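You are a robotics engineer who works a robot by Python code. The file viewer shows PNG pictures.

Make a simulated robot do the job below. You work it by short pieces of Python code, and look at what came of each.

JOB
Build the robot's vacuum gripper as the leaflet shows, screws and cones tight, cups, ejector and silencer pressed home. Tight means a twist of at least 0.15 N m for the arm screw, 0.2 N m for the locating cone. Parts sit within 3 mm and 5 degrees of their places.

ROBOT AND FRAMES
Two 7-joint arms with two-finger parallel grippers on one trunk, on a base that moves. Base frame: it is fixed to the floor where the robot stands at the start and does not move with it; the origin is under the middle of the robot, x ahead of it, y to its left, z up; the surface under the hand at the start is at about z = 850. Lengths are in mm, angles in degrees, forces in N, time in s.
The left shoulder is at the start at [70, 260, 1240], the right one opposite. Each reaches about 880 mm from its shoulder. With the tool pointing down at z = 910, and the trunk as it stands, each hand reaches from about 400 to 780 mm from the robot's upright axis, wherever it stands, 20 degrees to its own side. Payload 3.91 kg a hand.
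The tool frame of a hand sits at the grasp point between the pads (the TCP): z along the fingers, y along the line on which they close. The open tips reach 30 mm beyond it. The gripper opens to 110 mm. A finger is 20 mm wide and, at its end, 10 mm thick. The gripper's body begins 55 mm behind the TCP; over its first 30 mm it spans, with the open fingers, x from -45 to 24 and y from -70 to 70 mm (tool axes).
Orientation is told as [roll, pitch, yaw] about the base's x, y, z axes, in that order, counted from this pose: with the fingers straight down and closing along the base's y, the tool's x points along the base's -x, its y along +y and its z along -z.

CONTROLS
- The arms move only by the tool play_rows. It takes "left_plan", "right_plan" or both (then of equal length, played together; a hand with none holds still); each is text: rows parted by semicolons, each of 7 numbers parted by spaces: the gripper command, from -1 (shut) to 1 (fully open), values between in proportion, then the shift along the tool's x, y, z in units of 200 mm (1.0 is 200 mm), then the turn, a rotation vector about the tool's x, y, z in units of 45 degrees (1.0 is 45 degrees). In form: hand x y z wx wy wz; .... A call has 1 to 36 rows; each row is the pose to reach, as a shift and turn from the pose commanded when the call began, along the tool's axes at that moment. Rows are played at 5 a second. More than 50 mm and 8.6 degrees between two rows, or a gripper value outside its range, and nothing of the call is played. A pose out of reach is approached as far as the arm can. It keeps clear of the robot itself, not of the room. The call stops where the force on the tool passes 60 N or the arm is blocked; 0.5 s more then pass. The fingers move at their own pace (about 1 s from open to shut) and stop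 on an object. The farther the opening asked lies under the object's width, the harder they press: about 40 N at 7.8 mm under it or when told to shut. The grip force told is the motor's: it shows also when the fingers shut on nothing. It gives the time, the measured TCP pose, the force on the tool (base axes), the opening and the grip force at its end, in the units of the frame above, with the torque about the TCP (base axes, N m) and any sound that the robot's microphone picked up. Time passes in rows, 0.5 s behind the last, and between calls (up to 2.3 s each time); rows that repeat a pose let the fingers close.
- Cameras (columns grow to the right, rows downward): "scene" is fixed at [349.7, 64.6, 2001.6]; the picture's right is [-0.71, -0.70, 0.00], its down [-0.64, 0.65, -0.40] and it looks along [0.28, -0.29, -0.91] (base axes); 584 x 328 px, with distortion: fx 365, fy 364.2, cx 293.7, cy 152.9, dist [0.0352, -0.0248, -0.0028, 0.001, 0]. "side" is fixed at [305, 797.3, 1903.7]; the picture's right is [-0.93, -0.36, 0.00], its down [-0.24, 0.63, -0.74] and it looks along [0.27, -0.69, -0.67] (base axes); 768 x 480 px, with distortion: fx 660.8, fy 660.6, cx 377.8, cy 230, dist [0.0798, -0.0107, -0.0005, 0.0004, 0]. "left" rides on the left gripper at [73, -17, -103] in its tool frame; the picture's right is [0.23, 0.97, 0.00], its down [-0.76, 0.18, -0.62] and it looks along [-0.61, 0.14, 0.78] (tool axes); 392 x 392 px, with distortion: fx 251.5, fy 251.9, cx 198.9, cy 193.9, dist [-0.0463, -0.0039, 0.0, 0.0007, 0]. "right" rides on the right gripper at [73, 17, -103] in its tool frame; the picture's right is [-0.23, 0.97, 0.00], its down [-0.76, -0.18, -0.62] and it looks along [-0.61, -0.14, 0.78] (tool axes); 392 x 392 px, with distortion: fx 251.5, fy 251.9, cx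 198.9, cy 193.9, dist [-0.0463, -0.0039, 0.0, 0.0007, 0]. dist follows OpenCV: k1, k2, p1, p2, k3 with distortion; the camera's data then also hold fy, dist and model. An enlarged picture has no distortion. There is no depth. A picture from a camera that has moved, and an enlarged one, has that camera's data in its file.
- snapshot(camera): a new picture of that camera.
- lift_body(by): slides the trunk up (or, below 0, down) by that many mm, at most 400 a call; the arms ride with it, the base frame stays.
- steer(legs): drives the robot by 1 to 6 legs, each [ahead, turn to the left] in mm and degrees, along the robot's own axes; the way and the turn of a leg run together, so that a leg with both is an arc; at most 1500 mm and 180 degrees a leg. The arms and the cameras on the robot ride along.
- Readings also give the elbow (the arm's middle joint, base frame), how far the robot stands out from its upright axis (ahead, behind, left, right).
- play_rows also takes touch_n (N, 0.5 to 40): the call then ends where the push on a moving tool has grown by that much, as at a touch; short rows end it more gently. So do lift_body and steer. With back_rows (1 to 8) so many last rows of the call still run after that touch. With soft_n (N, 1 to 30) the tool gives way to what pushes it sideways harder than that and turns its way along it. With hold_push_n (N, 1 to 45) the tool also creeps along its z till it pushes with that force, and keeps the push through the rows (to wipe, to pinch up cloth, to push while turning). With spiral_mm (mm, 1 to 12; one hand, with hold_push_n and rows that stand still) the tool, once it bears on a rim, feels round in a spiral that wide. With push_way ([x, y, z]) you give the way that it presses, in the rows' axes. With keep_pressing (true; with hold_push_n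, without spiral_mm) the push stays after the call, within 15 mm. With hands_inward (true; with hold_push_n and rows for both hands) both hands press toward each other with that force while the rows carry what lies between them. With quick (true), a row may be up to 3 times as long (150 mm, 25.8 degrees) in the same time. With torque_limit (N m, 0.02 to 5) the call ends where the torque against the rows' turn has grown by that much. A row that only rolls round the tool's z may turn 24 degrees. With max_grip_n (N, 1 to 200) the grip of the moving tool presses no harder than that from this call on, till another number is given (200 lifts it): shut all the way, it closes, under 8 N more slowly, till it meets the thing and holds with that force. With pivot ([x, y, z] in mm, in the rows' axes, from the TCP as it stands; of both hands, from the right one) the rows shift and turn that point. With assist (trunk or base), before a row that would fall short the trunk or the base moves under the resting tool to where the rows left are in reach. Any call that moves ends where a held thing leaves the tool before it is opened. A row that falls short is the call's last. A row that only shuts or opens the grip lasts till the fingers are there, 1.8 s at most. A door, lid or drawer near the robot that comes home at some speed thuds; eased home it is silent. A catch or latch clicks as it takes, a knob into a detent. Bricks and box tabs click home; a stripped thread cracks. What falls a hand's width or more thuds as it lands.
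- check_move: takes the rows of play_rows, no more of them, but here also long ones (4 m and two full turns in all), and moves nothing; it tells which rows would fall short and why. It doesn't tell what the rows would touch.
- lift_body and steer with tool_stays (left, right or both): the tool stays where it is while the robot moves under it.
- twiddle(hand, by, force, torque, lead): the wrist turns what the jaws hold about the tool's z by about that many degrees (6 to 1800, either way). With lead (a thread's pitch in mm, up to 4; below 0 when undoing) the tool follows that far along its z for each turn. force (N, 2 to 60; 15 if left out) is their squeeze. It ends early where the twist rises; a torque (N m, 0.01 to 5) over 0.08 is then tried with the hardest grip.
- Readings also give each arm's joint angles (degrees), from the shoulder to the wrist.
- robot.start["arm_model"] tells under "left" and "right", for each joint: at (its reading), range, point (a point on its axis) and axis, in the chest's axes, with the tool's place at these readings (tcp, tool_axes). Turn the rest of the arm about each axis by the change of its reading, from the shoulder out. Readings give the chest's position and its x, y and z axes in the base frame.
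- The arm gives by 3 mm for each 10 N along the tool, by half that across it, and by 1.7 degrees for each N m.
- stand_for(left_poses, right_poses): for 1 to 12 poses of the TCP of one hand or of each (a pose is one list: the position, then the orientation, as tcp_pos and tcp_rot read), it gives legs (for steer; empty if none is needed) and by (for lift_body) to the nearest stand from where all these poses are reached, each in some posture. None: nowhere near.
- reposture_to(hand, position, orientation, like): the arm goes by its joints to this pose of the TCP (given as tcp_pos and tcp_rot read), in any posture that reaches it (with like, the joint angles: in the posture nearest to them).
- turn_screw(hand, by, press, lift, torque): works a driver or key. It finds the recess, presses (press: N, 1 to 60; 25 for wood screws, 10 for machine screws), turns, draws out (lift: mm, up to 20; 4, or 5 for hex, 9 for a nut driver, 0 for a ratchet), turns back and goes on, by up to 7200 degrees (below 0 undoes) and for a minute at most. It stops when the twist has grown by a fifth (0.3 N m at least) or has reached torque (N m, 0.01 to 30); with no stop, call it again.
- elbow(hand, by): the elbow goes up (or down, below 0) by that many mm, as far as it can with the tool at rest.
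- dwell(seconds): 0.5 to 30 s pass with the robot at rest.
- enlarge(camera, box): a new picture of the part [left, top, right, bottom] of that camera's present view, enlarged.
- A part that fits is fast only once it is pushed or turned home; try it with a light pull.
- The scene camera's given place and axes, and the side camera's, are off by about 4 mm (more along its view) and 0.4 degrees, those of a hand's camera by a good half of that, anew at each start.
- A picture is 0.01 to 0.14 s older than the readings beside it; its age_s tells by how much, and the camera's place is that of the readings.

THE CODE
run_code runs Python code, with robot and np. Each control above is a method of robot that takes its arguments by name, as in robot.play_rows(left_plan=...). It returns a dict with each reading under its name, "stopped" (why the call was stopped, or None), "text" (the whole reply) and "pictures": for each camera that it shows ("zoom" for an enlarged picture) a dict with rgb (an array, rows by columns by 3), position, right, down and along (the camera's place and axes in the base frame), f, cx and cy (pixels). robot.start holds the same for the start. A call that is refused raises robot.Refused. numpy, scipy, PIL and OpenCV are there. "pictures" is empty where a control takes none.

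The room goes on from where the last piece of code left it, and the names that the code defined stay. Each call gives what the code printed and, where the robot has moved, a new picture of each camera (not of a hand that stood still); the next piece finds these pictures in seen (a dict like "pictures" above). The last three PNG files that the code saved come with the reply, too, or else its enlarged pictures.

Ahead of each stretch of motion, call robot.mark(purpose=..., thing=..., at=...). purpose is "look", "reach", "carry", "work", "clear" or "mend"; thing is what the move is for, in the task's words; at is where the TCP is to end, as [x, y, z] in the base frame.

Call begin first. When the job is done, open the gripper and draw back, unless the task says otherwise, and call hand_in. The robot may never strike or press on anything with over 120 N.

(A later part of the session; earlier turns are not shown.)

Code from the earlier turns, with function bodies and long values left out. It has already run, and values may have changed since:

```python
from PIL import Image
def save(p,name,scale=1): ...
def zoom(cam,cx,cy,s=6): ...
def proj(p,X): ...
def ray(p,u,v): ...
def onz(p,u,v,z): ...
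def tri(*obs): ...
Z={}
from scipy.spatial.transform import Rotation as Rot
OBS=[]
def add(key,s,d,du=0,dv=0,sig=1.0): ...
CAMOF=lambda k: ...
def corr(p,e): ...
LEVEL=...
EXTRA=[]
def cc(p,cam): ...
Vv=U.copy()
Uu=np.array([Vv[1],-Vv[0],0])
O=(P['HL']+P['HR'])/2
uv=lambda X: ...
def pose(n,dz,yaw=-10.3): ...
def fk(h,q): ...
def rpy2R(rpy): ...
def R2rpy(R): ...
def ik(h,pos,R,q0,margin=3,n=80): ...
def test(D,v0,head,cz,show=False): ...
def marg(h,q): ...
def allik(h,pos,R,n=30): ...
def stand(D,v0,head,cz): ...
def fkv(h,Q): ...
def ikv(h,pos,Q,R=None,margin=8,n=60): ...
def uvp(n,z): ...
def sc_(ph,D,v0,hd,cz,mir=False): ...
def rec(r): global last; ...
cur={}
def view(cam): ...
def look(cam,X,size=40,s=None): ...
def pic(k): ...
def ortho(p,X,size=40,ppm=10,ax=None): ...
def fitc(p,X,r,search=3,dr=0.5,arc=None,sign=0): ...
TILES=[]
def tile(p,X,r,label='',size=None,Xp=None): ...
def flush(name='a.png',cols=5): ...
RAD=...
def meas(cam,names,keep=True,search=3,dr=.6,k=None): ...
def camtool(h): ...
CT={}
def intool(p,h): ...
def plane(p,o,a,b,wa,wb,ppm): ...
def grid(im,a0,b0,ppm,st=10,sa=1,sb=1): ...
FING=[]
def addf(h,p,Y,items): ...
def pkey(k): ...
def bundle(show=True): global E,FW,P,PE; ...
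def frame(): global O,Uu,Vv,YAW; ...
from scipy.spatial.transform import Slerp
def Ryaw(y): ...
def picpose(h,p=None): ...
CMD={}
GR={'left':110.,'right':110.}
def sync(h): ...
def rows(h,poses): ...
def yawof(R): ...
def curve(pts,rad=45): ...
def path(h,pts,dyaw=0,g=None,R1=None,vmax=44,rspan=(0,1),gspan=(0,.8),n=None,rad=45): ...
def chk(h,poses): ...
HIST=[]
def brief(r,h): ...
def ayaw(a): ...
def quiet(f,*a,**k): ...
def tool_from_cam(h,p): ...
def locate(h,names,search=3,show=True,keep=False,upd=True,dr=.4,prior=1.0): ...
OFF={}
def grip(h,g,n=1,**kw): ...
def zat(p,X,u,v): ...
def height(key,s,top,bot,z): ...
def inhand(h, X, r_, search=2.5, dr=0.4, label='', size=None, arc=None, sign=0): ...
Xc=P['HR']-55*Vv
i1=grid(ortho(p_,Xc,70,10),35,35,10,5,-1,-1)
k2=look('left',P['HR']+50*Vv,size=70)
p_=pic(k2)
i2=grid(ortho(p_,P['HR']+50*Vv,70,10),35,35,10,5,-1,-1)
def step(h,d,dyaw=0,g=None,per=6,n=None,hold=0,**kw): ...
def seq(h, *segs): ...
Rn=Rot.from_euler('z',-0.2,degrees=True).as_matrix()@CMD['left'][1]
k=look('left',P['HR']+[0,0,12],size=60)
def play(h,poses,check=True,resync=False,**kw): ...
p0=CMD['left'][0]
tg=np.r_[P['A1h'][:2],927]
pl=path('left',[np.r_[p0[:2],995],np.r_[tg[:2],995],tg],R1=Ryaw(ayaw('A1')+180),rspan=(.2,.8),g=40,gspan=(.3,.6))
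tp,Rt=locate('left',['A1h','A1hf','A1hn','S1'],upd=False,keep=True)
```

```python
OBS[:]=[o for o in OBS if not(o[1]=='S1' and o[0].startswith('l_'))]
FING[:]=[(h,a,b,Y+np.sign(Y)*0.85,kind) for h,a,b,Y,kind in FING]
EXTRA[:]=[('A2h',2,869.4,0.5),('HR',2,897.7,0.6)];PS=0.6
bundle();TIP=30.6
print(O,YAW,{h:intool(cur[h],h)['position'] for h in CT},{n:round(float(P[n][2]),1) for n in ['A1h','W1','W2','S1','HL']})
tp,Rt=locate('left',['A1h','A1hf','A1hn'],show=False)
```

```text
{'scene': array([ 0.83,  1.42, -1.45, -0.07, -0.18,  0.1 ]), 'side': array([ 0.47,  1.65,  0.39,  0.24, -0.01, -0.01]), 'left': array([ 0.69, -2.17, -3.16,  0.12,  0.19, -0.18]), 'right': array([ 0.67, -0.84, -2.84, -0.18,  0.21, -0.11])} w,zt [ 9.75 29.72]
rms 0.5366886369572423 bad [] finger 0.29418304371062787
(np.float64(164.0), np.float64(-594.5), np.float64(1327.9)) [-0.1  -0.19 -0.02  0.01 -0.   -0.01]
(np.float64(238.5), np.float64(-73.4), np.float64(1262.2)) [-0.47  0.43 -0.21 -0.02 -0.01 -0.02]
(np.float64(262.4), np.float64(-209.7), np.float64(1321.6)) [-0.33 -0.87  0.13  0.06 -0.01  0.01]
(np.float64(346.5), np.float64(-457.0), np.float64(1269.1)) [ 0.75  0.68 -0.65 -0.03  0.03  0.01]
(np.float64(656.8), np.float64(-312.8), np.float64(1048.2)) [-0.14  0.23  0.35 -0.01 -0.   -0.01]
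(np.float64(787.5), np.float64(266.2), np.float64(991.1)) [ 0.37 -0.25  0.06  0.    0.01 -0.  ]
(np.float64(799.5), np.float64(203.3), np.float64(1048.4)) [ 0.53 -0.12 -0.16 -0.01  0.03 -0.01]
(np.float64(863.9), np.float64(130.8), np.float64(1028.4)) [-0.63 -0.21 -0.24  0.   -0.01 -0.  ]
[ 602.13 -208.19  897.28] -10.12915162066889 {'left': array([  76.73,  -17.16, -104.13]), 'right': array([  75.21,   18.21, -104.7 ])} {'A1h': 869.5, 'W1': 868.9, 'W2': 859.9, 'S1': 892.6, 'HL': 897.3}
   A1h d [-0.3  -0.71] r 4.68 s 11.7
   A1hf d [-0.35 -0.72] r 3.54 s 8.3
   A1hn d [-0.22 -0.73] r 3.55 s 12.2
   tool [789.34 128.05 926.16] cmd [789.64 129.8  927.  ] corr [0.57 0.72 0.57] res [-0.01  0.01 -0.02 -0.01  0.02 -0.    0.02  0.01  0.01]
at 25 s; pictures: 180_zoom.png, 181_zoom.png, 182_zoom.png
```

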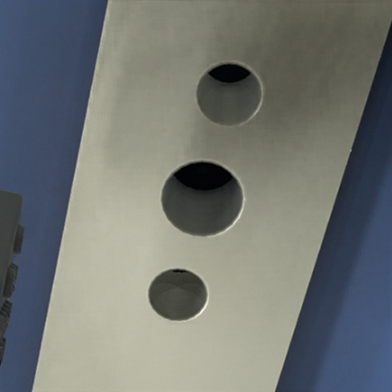

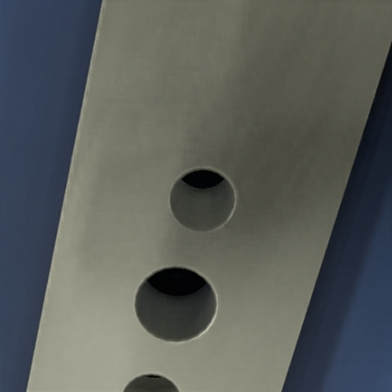

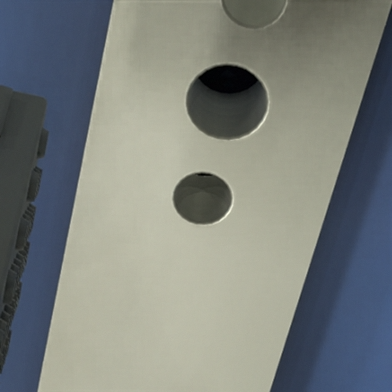

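```python
def zoomless():
    Image.new('RGB',(8,8)).save('z.png')
def down(h,tg,g=None,R=None,n=None,vmax=14):
    p0=CMD[h][0];tg=np.asarray(tg,float);R1=CMD[h][1] if R is None else R;g=GR[h] if g is None else g
    n=n or max(2,int(np.ceil(abs(tg[2]-p0[2])/vmax*1.3)));t=np.arange(1,n+1)/n;e=t*t*(3-2*t)*.5+.5*t
    sl=Slerp([0,1],Rot.from_matrix([CMD[h][1],R1]))
    return [(np.r_[p0[:2]+(tg[:2]-p0[:2])*min(1,2.2*a),p0[2]+(tg[2]-p0[2])*b],sl(min(1,2.2*a)).as_matrix(),g) for a,b in zip(t,e)]
def levelR(h,yaw):
    # commanded turn that makes the measured hand upright at this yaw
    Rm=Rot.from_matrix([picpose(h)[1],rpy2R(last[h+'_tcp_rot'])]).mean().as_matrix()
    d=Rot.from_matrix(Ryaw(yaw)@Rm.T).as_rotvec()
    return Rot.from_rotvec(d*0.7).as_matrix()@CMD[h][1]
tg=np.r_[P['A1h'][:2],890]
pl=down('left',tg);pl+=[pl[-1]]+[(pl[-1][0],pl[-1][1],0)]
r=play('left',pl)
assert 28<r['left_opening']<31
y1=YAW+180;tg=np.r_[P['HL'][:2],946];p0=CMD['left'][0]
pl=path('left',[np.r_[p0[:2],995],np.r_[tg[:2],995],tg],R1=Ryaw(y1),rspan=(.2,.8))
robot.mark(purpose='carry',thing='arm',at=[float(tg[0]),float(tg[1]),929])
r=play('left',pl)
tp,Rt=locate('left',['EL','TL'],upd=True,dr=.6,keep=True)
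hs=[inhand('left',[x,0,16.8],r_)[0] for x,r_ in ((13,3.5),(0,4.6),(-13,3.5))];flush();print(np.linalg.norm(hs[0]-hs[2]))
```

```text
t 27.0 pos [787.1, 130.8, 890.4] rot [-0.1, -0.2, 169.4] F [0.4, -0.1, 0.4] T [-0.01, -0.01, -0.07] open 29.4 grip 40.0 q [91.4, 50.5, -125.5, 79.9, -56.2, 6.7, -39.3]  
   >> ['left_mean force: [0.24, -0.14, 0.0]', 'right_mean force: [0.06, 0.0, 0.11]', "left joints allow a turn about the tool's z of: [140.0, -220.0]"]
   pic-cmd [-1.75  0.92  0.93] read-cmd [-2.91  1.2   0.4 ] rot [-0.04  0.25 -0.12]
t 30.1 pos [619.2, -99.5, 944.5] rot [0.1, 0.1, 170.0] F [-0.5, 0.0, -3.4] T [-0.02, 0.0, 0.01] open 29.4 grip 40.1 q [94.3, 26.2, -115.6, 105.0, -66.0, -2.4, 7.7]  
   >> ["left joints allow a turn about the tool's z of: [180.0, -170.0]"]
   pic-cmd [-3.03  1.64 -0.16] read-cmd [-2.25  0.32 -1.5 ] rot [-0.07  0.02  0.12]
   EL d [-1.72  0.1 ] r 4.46 s 10.5
   TL d [-1.86  1.42] r 2.71 s 15.4
   tool [619.54 -99.03 944.69] cmd [621.45 -99.82 946.  ] corr [ 1.12 -0.85 -1.15] res [ 0.1  -0.02 -0.1   0.02 -0.02  0.02 -0.11]
   inhand  [10.79  0.54 16.8 ] r 3.10 s 3.4
   inhand  [ 2.77 -0.22 16.8 ] r 4.21 s 3.2
   inhand  [-10.36  -0.22  16.8 ] r 3.37 s 2.9
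21.172314039436245
at 30 s; pictures: scene, left, side, a.png
```

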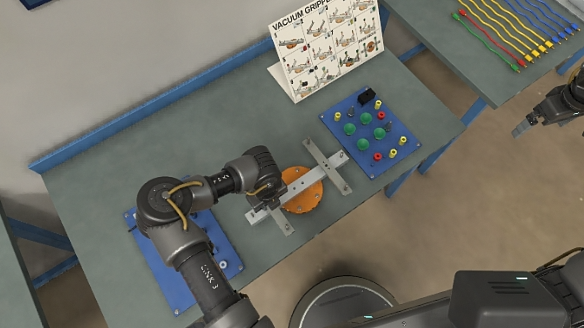

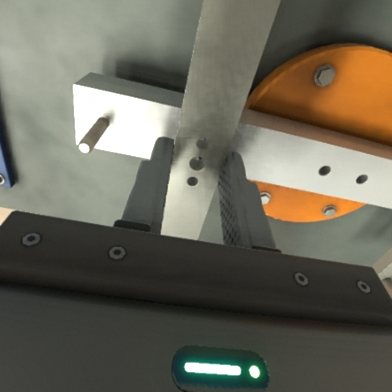

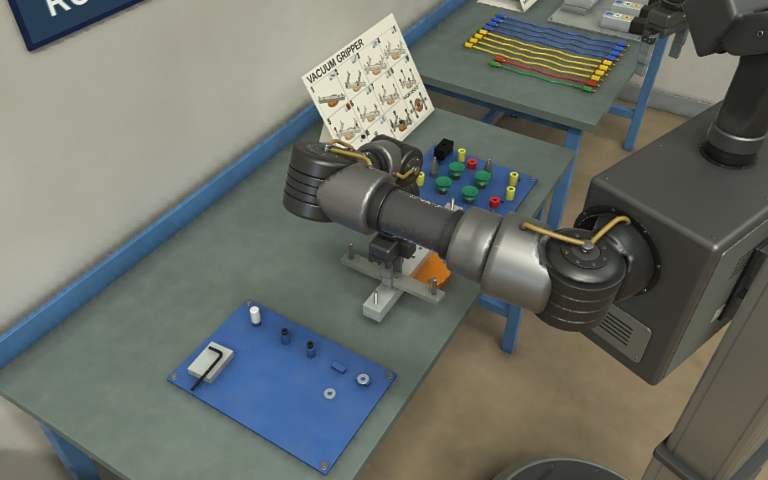

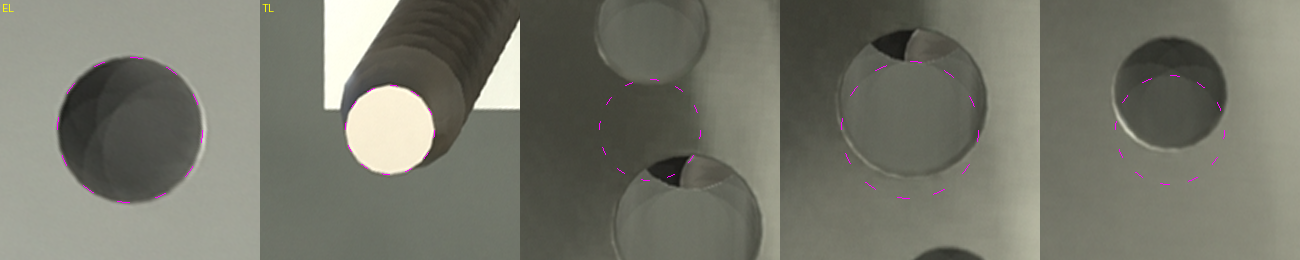

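```python
hs=[inhand('left',[x+2.6,0,20],r_,search=2)[0] for x,r_ in ((13,3.55),(0,4.68),(-13,3.55))];flush();L=np.linalg.norm(hs[0]-hs[2]);print(L)
cpos=intool(cur['left'],'left')['position'];hc=cpos+(np.mean(hs,0)-cpos)*26/L;print(hc,R2rpy(Rt),YAW)
```

```text
inhand  [15.29 -0.28 20.  ] r 3.62 s 5.5
   inhand  [ 2.47 -0.31 20.  ] r 4.68 s 6.4
   inhand  [-10.36  -0.27  20.  ] r 3.51 s 9.0
25.658229996675402
[ 1.48 -0.06 21.65] [  0.07  -0.01 169.99] -10.12915162066889
at 30 s; pictures: a.png
```

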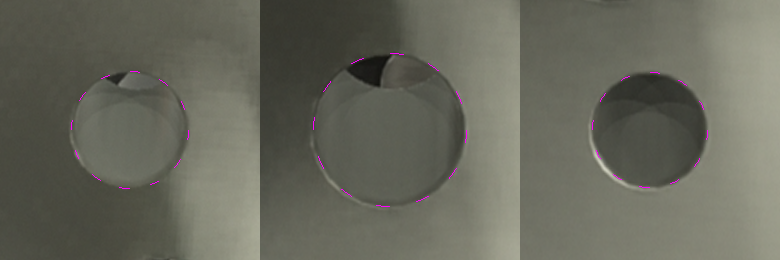

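```python
tg=P['HL']-Rt@np.r_[1.7,-0.1,0];print(tg-tp)
Rn=Rot.from_euler('z',-0.1,degrees=True).as_matrix()@CMD['left'][1]
pl=[(np.r_[tg[:2],z],Rn,0) for z in (942,939,936,933.5,931.5,929.5,927.5,926)]
r=play('left',pl,touch_n=8)
k=look('left',P['HL']+[0,0,12],size=60);save(Z[k],'a.png',1.5)
```

```text
[  0.22  -0.59 -47.43]
t 31.9 pos [620.4, -100.2, 931.3] rot [0.0, -0.3, 169.8] F [-1.4, 1.5, 5.7] T [0.05, 0.1, -0.03] open 29.4 grip 40.4 q [92.4, 25.8, -116.0, 103.1, -65.1, -3.2, 6.0]  
   >> ["left joints allow a turn about the tool's z of: [180.0, -170.0]"]
   pic-cmd [0.68 0.14 4.  ] read-cmd [ 0.64 -0.58  5.3 ] rot [-0.01  0.23  0.07]
at 32 s; pictures: scene, left, side, a.png
```

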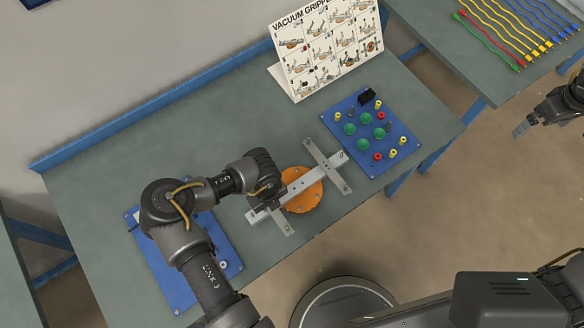

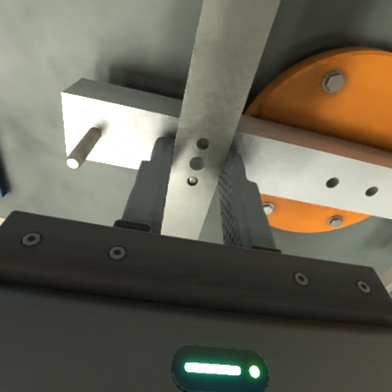

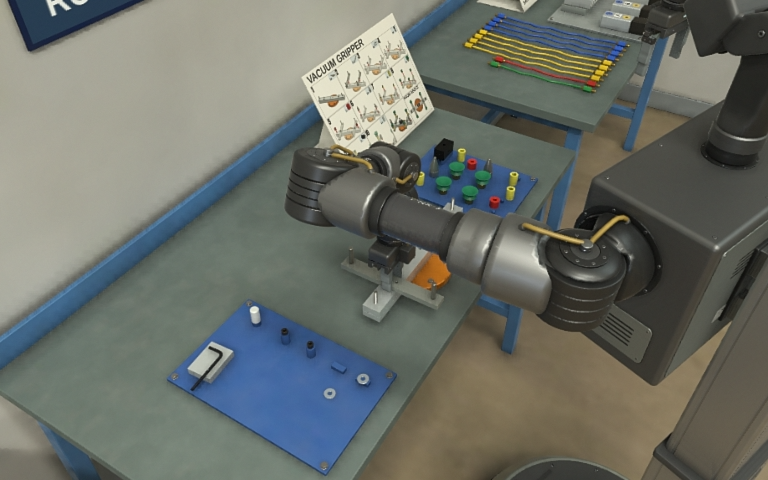

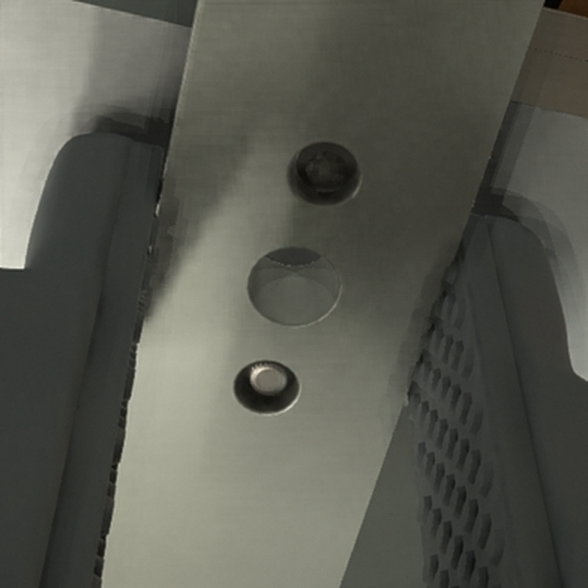

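```python
def release(h,g,up=0,**kw):
    p,Rz=CMD[h];q=p+[0,0,up]
    pl=([(q,Rz,GR[h])] if up else [])+[(q,Rz,g)]
    return play(h,pl,check=False,**kw)
def goto(h,tg,zc,yaw=None,dyaw=0,g=None,rspan=(.15,.85),gspan=(.3,.7),rad=45,dry=False,via=()):
    p0=CMD[h][0];tg=np.asarray(tg,float)
    pl=path(h,[np.r_[p0[:2],max(zc,p0[2]+1)],*via,np.r_[tg[:2],max(zc,tg[2]+1)],tg],dyaw=dyaw,R1=None if yaw is None else Ryaw(yaw),g=g,rspan=rspan,gspan=gspan,rad=rad)
    if dry: print(len(pl),chk(h,pl));return pl
    return play(h,pl)
robot.mark(purpose='clear',thing='arm',at=[float(tg[0]),float(tg[1]),985])
r=release('left',40,3.5)
tg=np.r_[P['W1'][:2],916]
robot.mark(purpose='reach',thing='washer',at=[float(tg[0]),float(tg[1]),896])
r=goto('left',tg,995,yaw=YAW+180,g=36)
tp,Rt=locate('left',['W1'],keep=True)
k=look('left',P['W1'],size=45);save(Z[k],'b.png',2);p_=pic(k);p_['position']=p_['position']+OFF['left']
X,r_,s=fitc(p_,P['W1'],10.5,1,1.5);tile(p_,X,r_);print(X-P['W1'],r_);flush()
```

```text
t 32.9 pos [621.4, -98.4, 931.2] rot [0.0, -0.3, 169.8] F [0.3, -0.1, -0.4] T [-0.02, 0.02, 0.01] open 40.6 grip 0.0 q [92.5, 26.0, -116.0, 103.4, -65.1, -3.3, 6.2]  
   >> ["left joints allow a turn about the tool's z of: [180.0, -170.0]"]
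   pic-cmd [-0.19  1.5   1.98] read-cmd [1.64 1.22 1.7 ] rot [-0.06  0.21  0.11]
t 35.6 pos [594.7, 122.4, 917.7] rot [0.2, 0.0, 169.8] F [-0.1, -0.3, -0.5] T [0.0, 0.01, -0.01] open 35.5 grip 0.1 q [92.1, 60.1, -122.6, 126.6, -63.5, -16.7, -7.9]  
   >> ["left joints allow a turn about the tool's z of: [160.0, -180.0]"]
   pic-cmd [-1.98  1.57  0.22] read-cmd [-0.83  1.25  1.7 ] rot [-0.25  0.38 -0.12]
   W1 d [-0.03 -0.46] r 4.45 s 11.7
   tool [593.94 123.18 916.9 ] cmd [595.53 121.15 916.  ] corr [0.39 0.47 0.68] res [ 0.01 -0.02 -0.1   0.16  0.04]
[-0.22  0.01  0.  ] 10.610779408656617
at 36 s; pictures: scene, left, side, b.png, a.png
```

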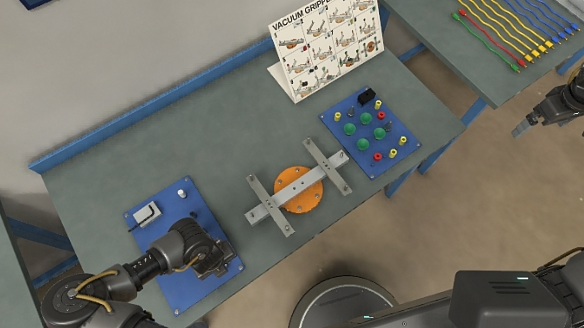

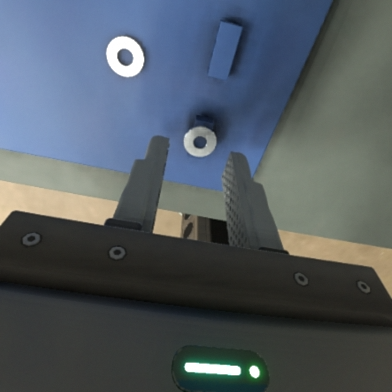

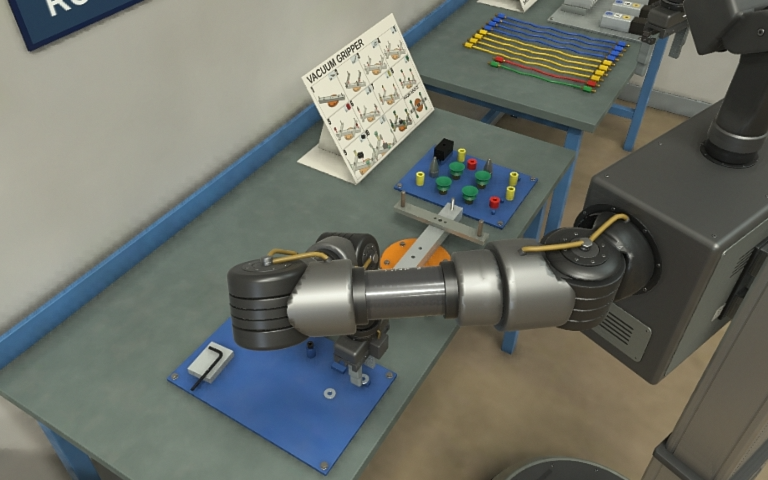

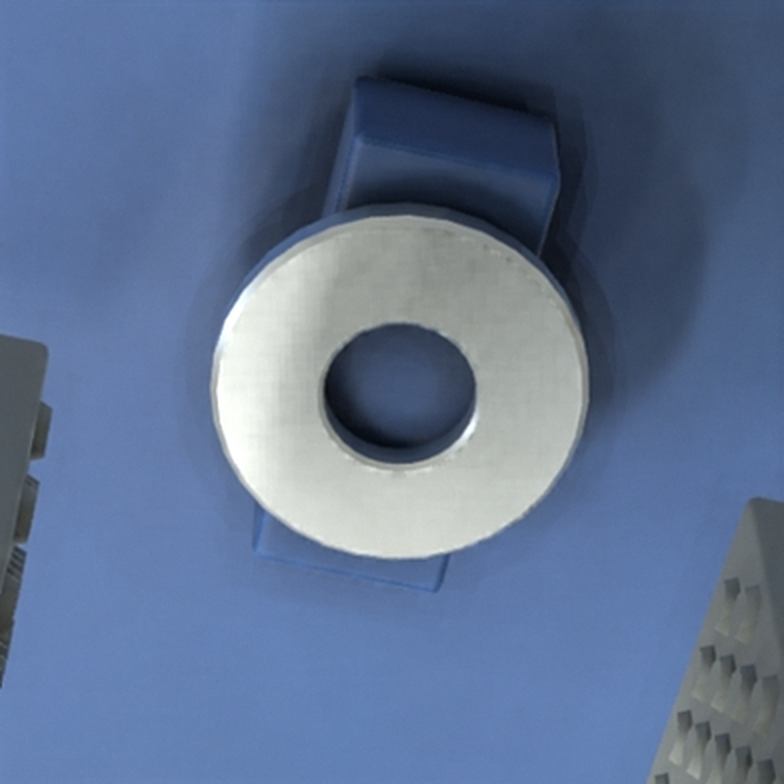

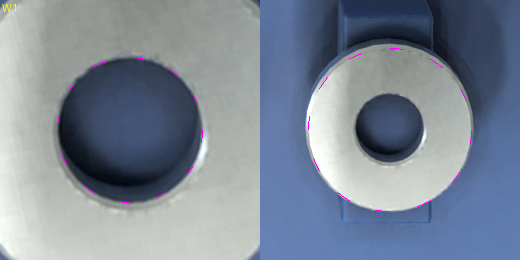

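```python
tg=np.r_[P['W1'][:2],895.6]
pl=down('left',tg,R=levelR('left',YAW+180),n=4);pl+=[pl[-1]]+[(pl[-1][0],pl[-1][1],0)]
r=play('left',pl)
view('left');w=inhand('left',[0,0,26.7],4.5,label='hole')[0];w2=inhand('left',w,10.7,1,.6,label='rim')[0];flush()
q=intool(cur['left'],'left');save(zoom('left',*proj(q,w),5),'b.png',2)
```

```text
t 37.6 pos [596.3, 120.4, 895.2] rot [-0.2, 0.1, 169.7] F [-0.7, 0.2, 0.2] T [0.0, -0.01, 0.0] open 20.6 grip 40.1 q [88.5, 58.6, -122.7, 123.7, -61.2, -18.8, -9.7]  
   >> ['left_mean force: [-0.09, -0.1, -0.03]', 'right_mean force: [-0.05, 0.01, -0.22]', "left joints allow a turn about the tool's z of: [160.0, -180.0]"]
   pic-cmd [ 1.23  1.18 -0.83] read-cmd [ 0.77 -0.75 -0.4 ] rot [-0.02  0.13 -0.2 ]
   inhand hole [-0.84 -0.02 26.7 ] r 4.48 s 11.2
   inhand rim [-0.78 -0.41 26.7 ] r 10.98 s 8.0
at 38 s; pictures: scene, left, side, a.png, b.png
```

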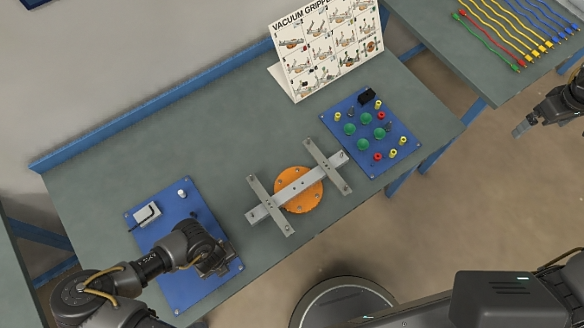

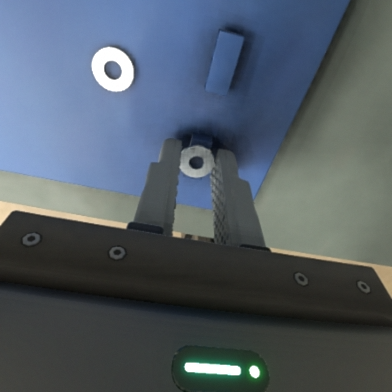

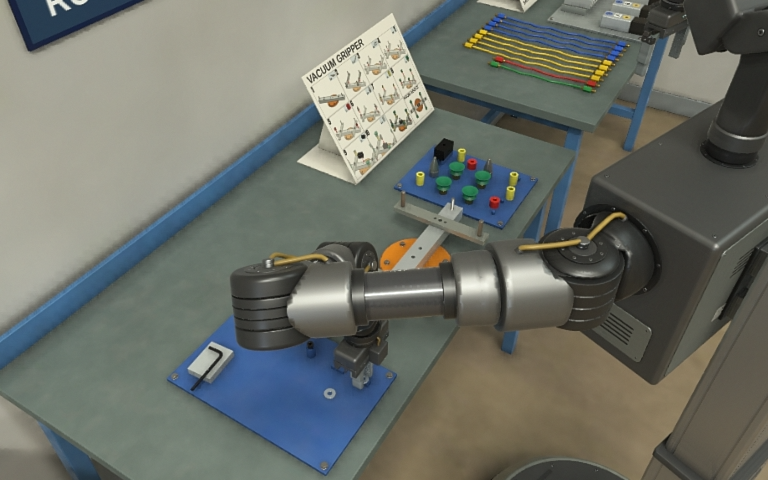

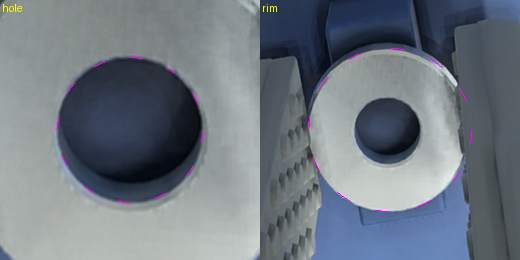

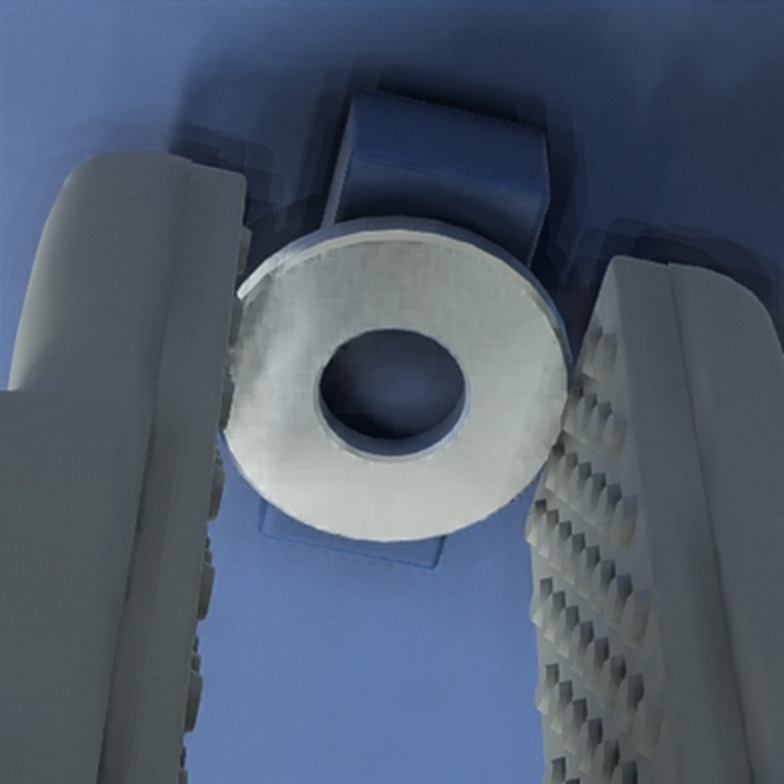

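```python
view('scene');view('side')
ZA=P['HL'][2]+12
for s_,H in (('R',P['HR']),('L',P['HL'])):
    for n,du,rr in (('h',0,4.55),('hf',13,3.45),('hn',-13,3.45)):
        P['a'+s_+n]=np.r_[(H+du*Uu)[:2],ZA];RAD['a'+s_+n]=rr
    for n,du in (('fs',98),('ns',-98)):
        P['a'+s_+n]=np.r_[(H+du*Uu)[:2],ZA+P['A1fs'][2]-P['A1h'][2]];RAD['a'+s_+n]=3.6
LEVEL.append(['aRh','aRhf','aRhn','aLh','aLhf','aLhn']);LEVEL.append(['aRfs','aRns','aLfs','aLns'])
o1=meas('scene',['aRh','aRhf','aRhn','aLh','aLhf','aLhn','aRfs','aRns','aLfs','aLns','EL','TL','TR'],search=1.5,dr=.5)
o2=meas('side',['aRh','aRhf','aRhn','aRfs','aRns'],search=1.5,dr=.5);flush(cols=6)
```

```text
aRh d [ 0.   -0.28] r 4.51 s 9.5
aRhf d [-0.13 -0.07] r 3.49 s 8.6
aRhn d [-0.18 -0.12] r 3.48 s 8.6
aLh d [0.49 0.47] r 4.61 s 8.2
aLhf d [0.21 0.5 ] r 3.53 s 8.9
aLhn d [0.21 0.52] r 3.49 s 9.2
aRfs d [-0.3  -0.02] r 3.86 s 6.4
aRns d [0.03 0.09] r 4.10 s 6.6
aLfs d [0.48 0.75] r 3.86 s 6.8
aLns d [0.21 0.62] r 3.72 s 8.3
EL d [-0.04  0.12] r 4.40 s 10.9
TL d [0.75 0.78] r 3.12 s 6.5
TR d [0.32 0.17] r 3.03 s 6.4
aRh d [-0.21 -0.03] r 4.51 s 8.6
aRhf d [-0.17 -0.03] r 3.39 s 8.2
aRhn d [-0.18  0.04] r 3.35 s 8.3
aRfs d [ 1.01 -0.6 ] r 3.91 s 5.7
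aRns d [ 0.87 -0.61] r 3.99 s 5.5
at 38 s; pictures: a.png
```

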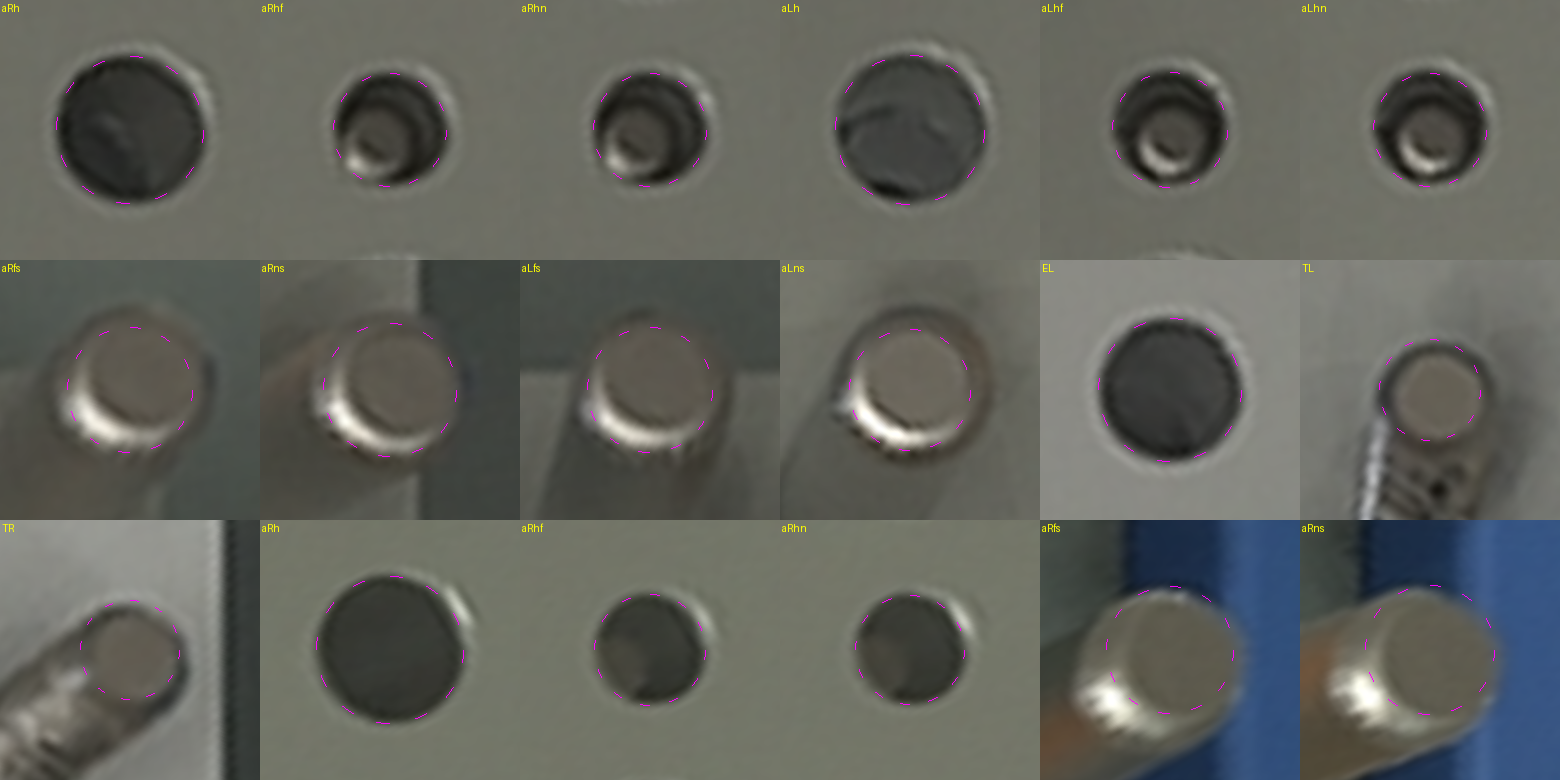

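```python
OBS[:]=[o for o in OBS if not(o[1] in ('aRfs','aRns','aLfs','aLns') or (o[1] in('TL','TR') and o[0].startswith('c_')))]
LEVEL.pop()
for n in ['aRh','aRhf','aRhn']: P[n]=(o1[n]+o2[n])/2
for n in ['aLh','aLhf','aLhn']: P[n]=o1[n]
y1=YAW+180;tg=P['aRh']-Ryaw(y1)@np.r_[w[:2],0];tg[2]=953
robot.mark(purpose='carry',thing='washer',at=[float(tg[0]),float(tg[1]),940])
r=goto('left',tg,990,yaw=y1)
tp,Rt=locate('left',['aRhf','ER','TR'],dr=.6,keep=True)
w=inhand('left',w,4.5,label='hole')[0];flush()
print(P['aRh']-(tp+Rt@w))
```

```text
t 41.6 pos [584.8, -317.7, 952.2] rot [-0.2, 0.1, 169.7] F [0.7, -0.2, -0.1] T [0.0, -0.02, -0.01] open 20.6 grip 40.0 q [91.8, -8.5, -115.5, 61.4, -68.0, 13.5, 2.1]  
   >> ["left joints allow a turn about the tool's z of: [190.0, -180.0]"]
   pic-cmd [ 1.59  1.16 -0.74] read-cmd [ 1.26 -0.81 -0.8 ] rot [ 0.11 -0.1  -0.06]
   aRhf d [0.25 1.71] r 3.44 s 8.8
   ER d [0.03 2.49] r 4.51 s 15.2
   TR d [-0.61  1.45] r 2.70 s 7.6
   tool [ 584.68 -317.6   951.23] cmd [ 583.54 -316.89  953.  ] corr [-0.45 -1.87 -1.03] res [ 0.27 -0.13 -0.    0.03 -0.3   0.1   0.03 -0.12 -0.19]
   inhand hole [-1.11 -0.06 26.7 ] r 4.73 s 7.6
[ -0.93   0.57 -15.27]
at 42 s; pictures: scene, left, side, a.png
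```

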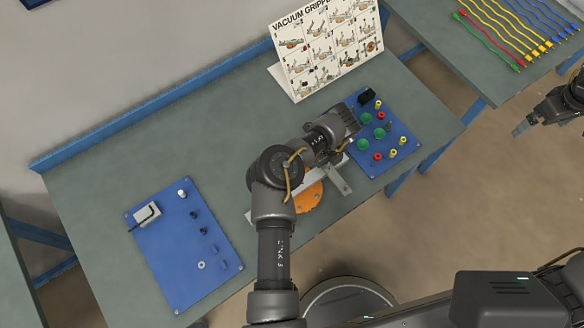

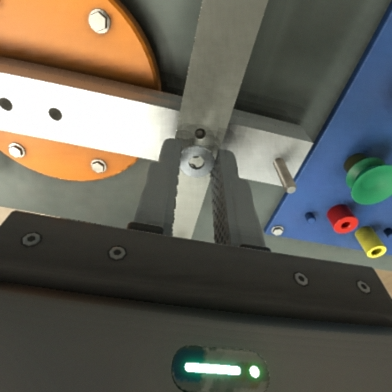

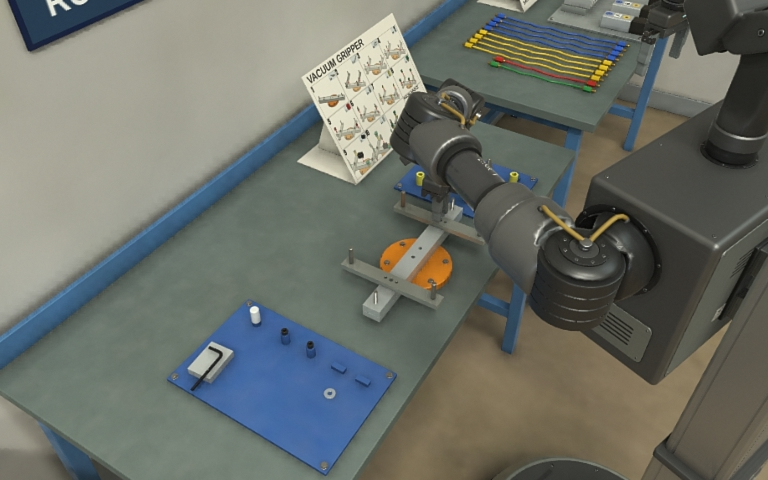

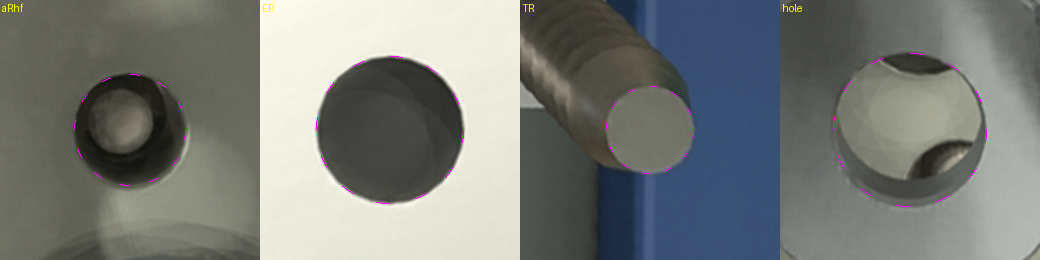

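```python
w=np.array([-0.9,-0.03,26.7]);tg=P['aRh']-Rt@np.r_[w[:2],0]
pl=[(np.r_[tg[:2],z],CMD['left'][1],0) for z in (948,945,942.5,941,939.5,938.5)]
r=play('left',pl,touch_n=3)
tp,Rt=locate('left',['ER','TR'],dr=.6,upd=False)
w_=inhand('left',w,4.5,label='hole')[0];flush();print(P['aRh']-(tp+Rt@w))
q=intool(cur['left'],'left');save(zoom('left',*proj(q,w),6),'b.png',2)
```

```text
t 43.6 pos [583.1, -319.0, 940.0] rot [-0.2, 0.1, 169.7] F [0.8, -0.1, 1.0] T [-0.01, 0.01, 0.01] open 20.6 grip 39.6 q [90.6, -9.0, -116.1, 60.4, -67.2, 13.0, 1.8] STOP stopped in row 6 (left hand): the force on the tool changed by as much as was asked; the commanded pose now lies on the row's line, as far along as the tool got
   >> ["left joints allow a turn about the tool's z of: [190.0, -180.0]", "stopped in row 6 (left hand): the force on the tool changed by as much as was asked; the commanded pose now lies on the row's line, as far along as the tool got"]
   now [ 583.6 -316.9  939.9] pic [ 583.57 -318.4   939.81]
   ER d [-0.21 -0.1 ] r 4.49 s 15.8
   TR d [-0.58 -0.45] r 2.68 s 7.6
   tool [ 583.74 -318.11  939.47] cmd [ 583.6 -316.9  939.9] corr [ 0.17  0.28 -0.34] res [ 0.11 -0.03 -0.13  0.03  0.05 -0.   -0.07]
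   inhand hole [-0.82 -0.11 26.7 ] r 4.52 s 8.9
[-0.18  1.18 -3.51]
at 44 s; pictures: scene, left, side, a.png, b.png
```

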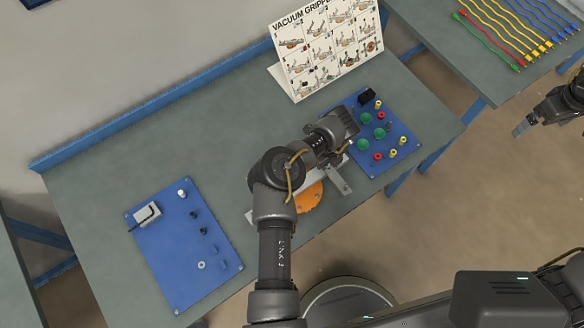

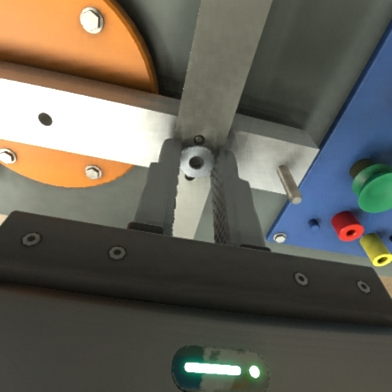

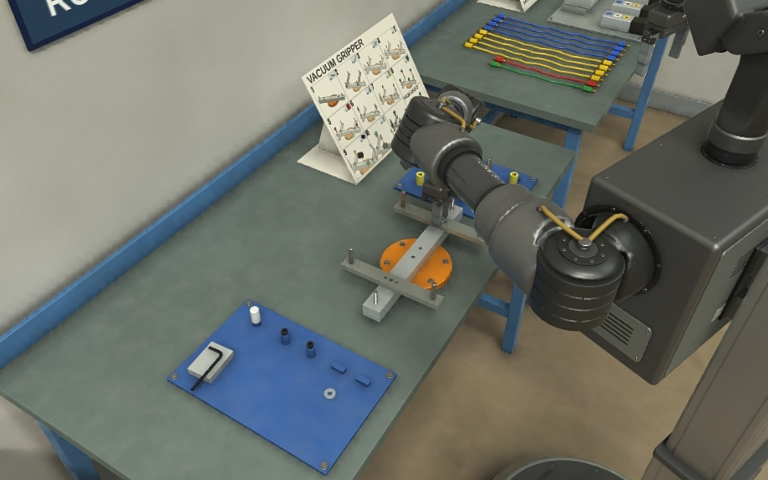

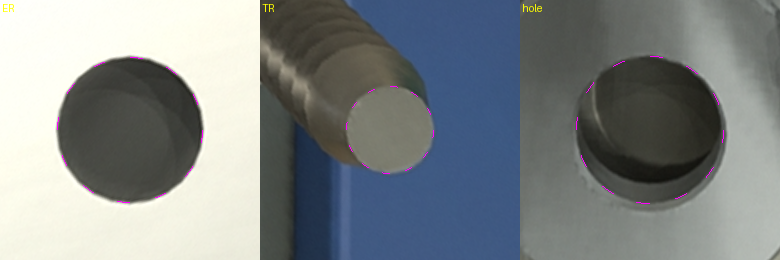

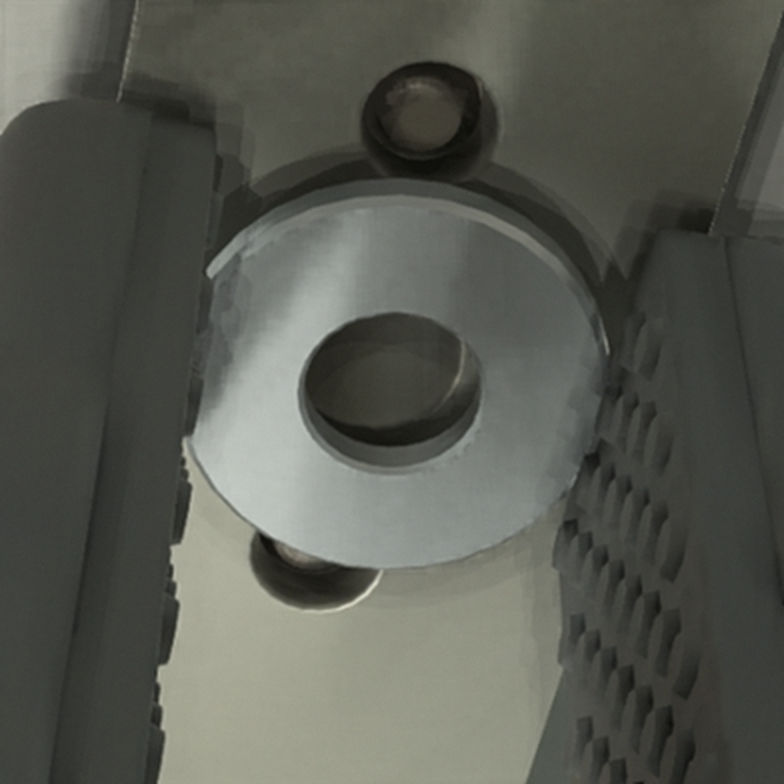

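```python
CMD['left']=(np.r_[tp[:2],CMD['left'][0][2]],CMD['left'][1])
d=P['aRh']-(tp+Rt@w);d[2]=0.6
r=play('left',step('left',d,n=1),check=False)
tp,Rt=locate('left',['ER','TR'],dr=.6,upd=True);TILES.clear()
print(P['aRh']-(tp+Rt@w))
q=intool(cur['left'],'left');save(zoom('left',*proj(q,w),6),'b.png',2)
```

```text
t 43.9 pos [583.2, -318.9, 940.0] rot [-0.2, 0.1, 169.7] F [-0.7, -0.1, 1.1] T [-0.08, 0.03, 0.03] open 20.6 grip 39.9 q [90.6, -8.9, -116.1, 60.4, -67.2, 13.0, 1.7]  
   >> ["left joints allow a turn about the tool's z of: [190.0, -180.0]"]
   pic-cmd [ 0.08 -1.33 -0.68] read-cmd [-0.37 -1.97 -0.5 ] rot [ 0.06 -0.05 -0.02]
   ER d [-0.13 -0.01] r 4.49 s 15.9
   TR d [-0.54 -0.4 ] r 2.69 s 7.8
   tool [ 583.74 -318.05  939.45] cmd [ 583.57 -316.93  940.5 ] corr [ 0.1   0.22 -0.38] res [ 0.13 -0.02 -0.14  0.02  0.04 -0.   -0.1 ]
[-0.17  1.12 -3.49]
at 44 s; pictures: scene, side, b.png
```

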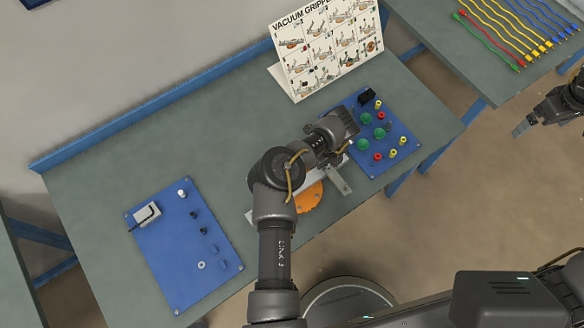

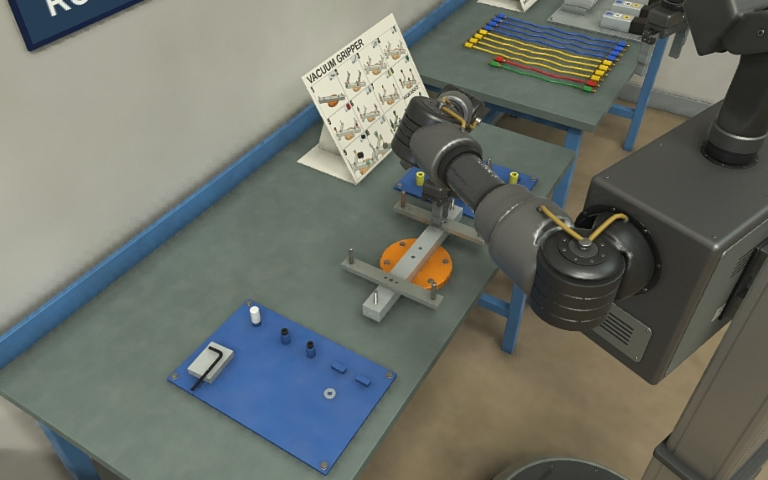

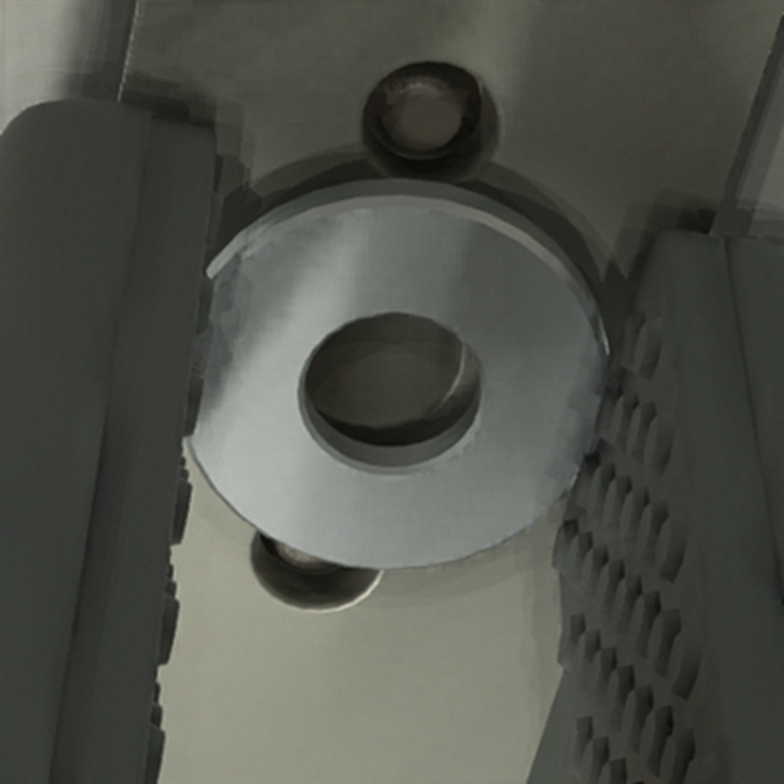

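```python
r=play('left',step('left',[0,0.3,1.2],n=1,hold=1),check=False)
tp,Rt=locate('left',['ER','TR'],dr=.6,upd=True);TILES.clear()
print(P['aRh']-(tp+Rt@w))
q=intool(cur['left'],'left');save(zoom('left',*proj(q,w),6),'b.png',1.5)
```

```text
t 44.6 pos [583.9, -316.5, 941.4] rot [-0.2, 0.1, 169.7] F [-0.6, 0.6, -0.5] T [-0.04, 0.01, 0.02] open 20.6 grip 40.3 q [90.7, -8.7, -115.9, 60.8, -67.4, 12.9, 1.9]  
   >> ["left joints allow a turn about the tool's z of: [190.0, -180.0]"]
   pic-cmd [0.23 2.45 0.49] read-cmd [0.16 1.25 0.75] rot [ 0.09  0.03 -0.18]
   ER d [-0.14  1.48] r 4.48 s 15.7
   TR d [-0.9   1.34] r 2.68 s 7.9
   tool [ 584.31 -316.71  940.94] cmd [ 583.74 -317.75  940.65] corr [ 0.33 -1.4  -0.2 ] res [ 0.28 -0.05 -0.41  0.05  0.06 -0.03 -0.02]
[-0.69 -0.24 -4.98]
at 45 s; pictures: scene, side, b.png
```

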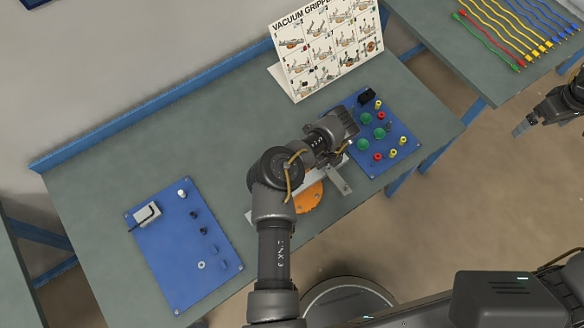

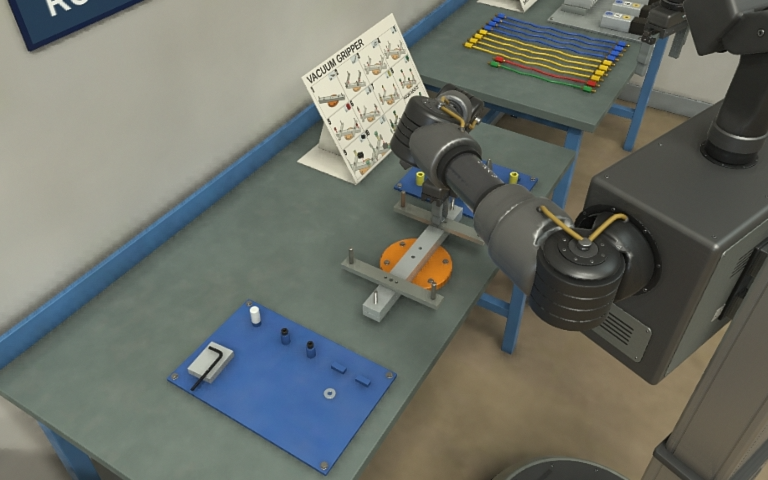

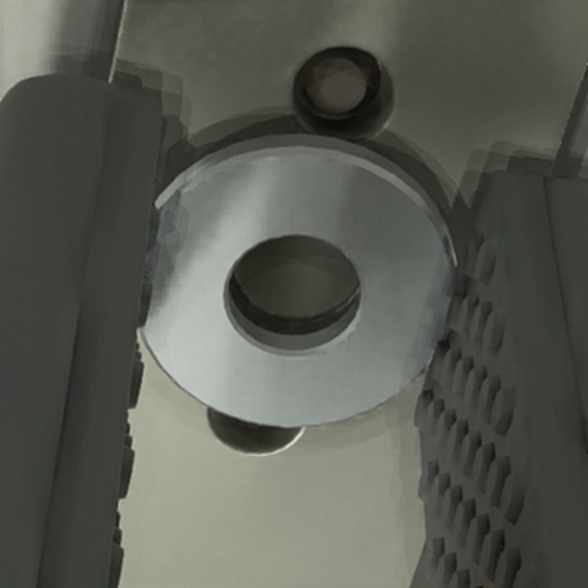

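```python
p0,Rz=CMD['left'];q_=p0+[-0.6,-0.1,-1.3]
robot.mark(purpose='clear',thing='washer',at=[float(q_[0]),float(q_[1]),985])
r=play('left',[(q_,Rz,0),(q_,Rz,0),(q_,Rz,34)],check=False)
tp,Rt=locate('left',['ER','TR'],dr=.6,upd=True);TILES.clear()
P['wR']=P['aRh']+[0,0,2.5];RAD['wR']=4.5
k=look('left',P['wR'],size=35);p_=pic(k);p_['position']=p_['position']+OFF['left']
X,r_,s=fitc(p_,P['wR'],10.7,2,.5);tile(p_,X,r_);print(X-P['wR'],r_)
X,r_,s=fitc(p_,P['wR'],4.5,2,.3);tile(p_,X,r_);print(X-P['wR'],r_);flush();save(Z[k],'b.png',1.5)
```

```text
t 45.7 pos [585.2, -317.7, 940.6] rot [0.3, -0.3, 169.8] F [-1.0, -0.6, 0.7] T [0.0, 0.04, 0.0] open 33.7 grip 0.2 q [90.6, -8.3, -115.7, 61.2, -67.0, 12.8, 1.9]  
   >> ['left_mean force: [0.01, -0.13, 0.02]', 'right_mean force: [0.37, 0.15, -0.03]', "left joints allow a turn about the tool's z of: [190.0, -180.0]"]
   pic-cmd [-0.6   0.39  0.6 ] read-cmd [ 1.49 -0.89  0.96] rot [-0.2   0.24 -0.1 ]
   ER d [-0.62  0.48] r 4.49 s 15.8
   TR d [-1.22 -0.12] r 2.69 s 7.9
   tool [ 583.7  -316.59  939.68] cmd [ 583.71 -316.81  939.64] corr [ 0.6  -0.18 -0.55] res [ 0.21 -0.03 -0.18  0.02 -0.05  0.06 -0.07]
[0.98 0.09 0.  ] 10.811196743365699
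[0.85 0.19 0.  ] 4.52054751193489
at 46 s; pictures: scene, left, side, a.png, b.png
```

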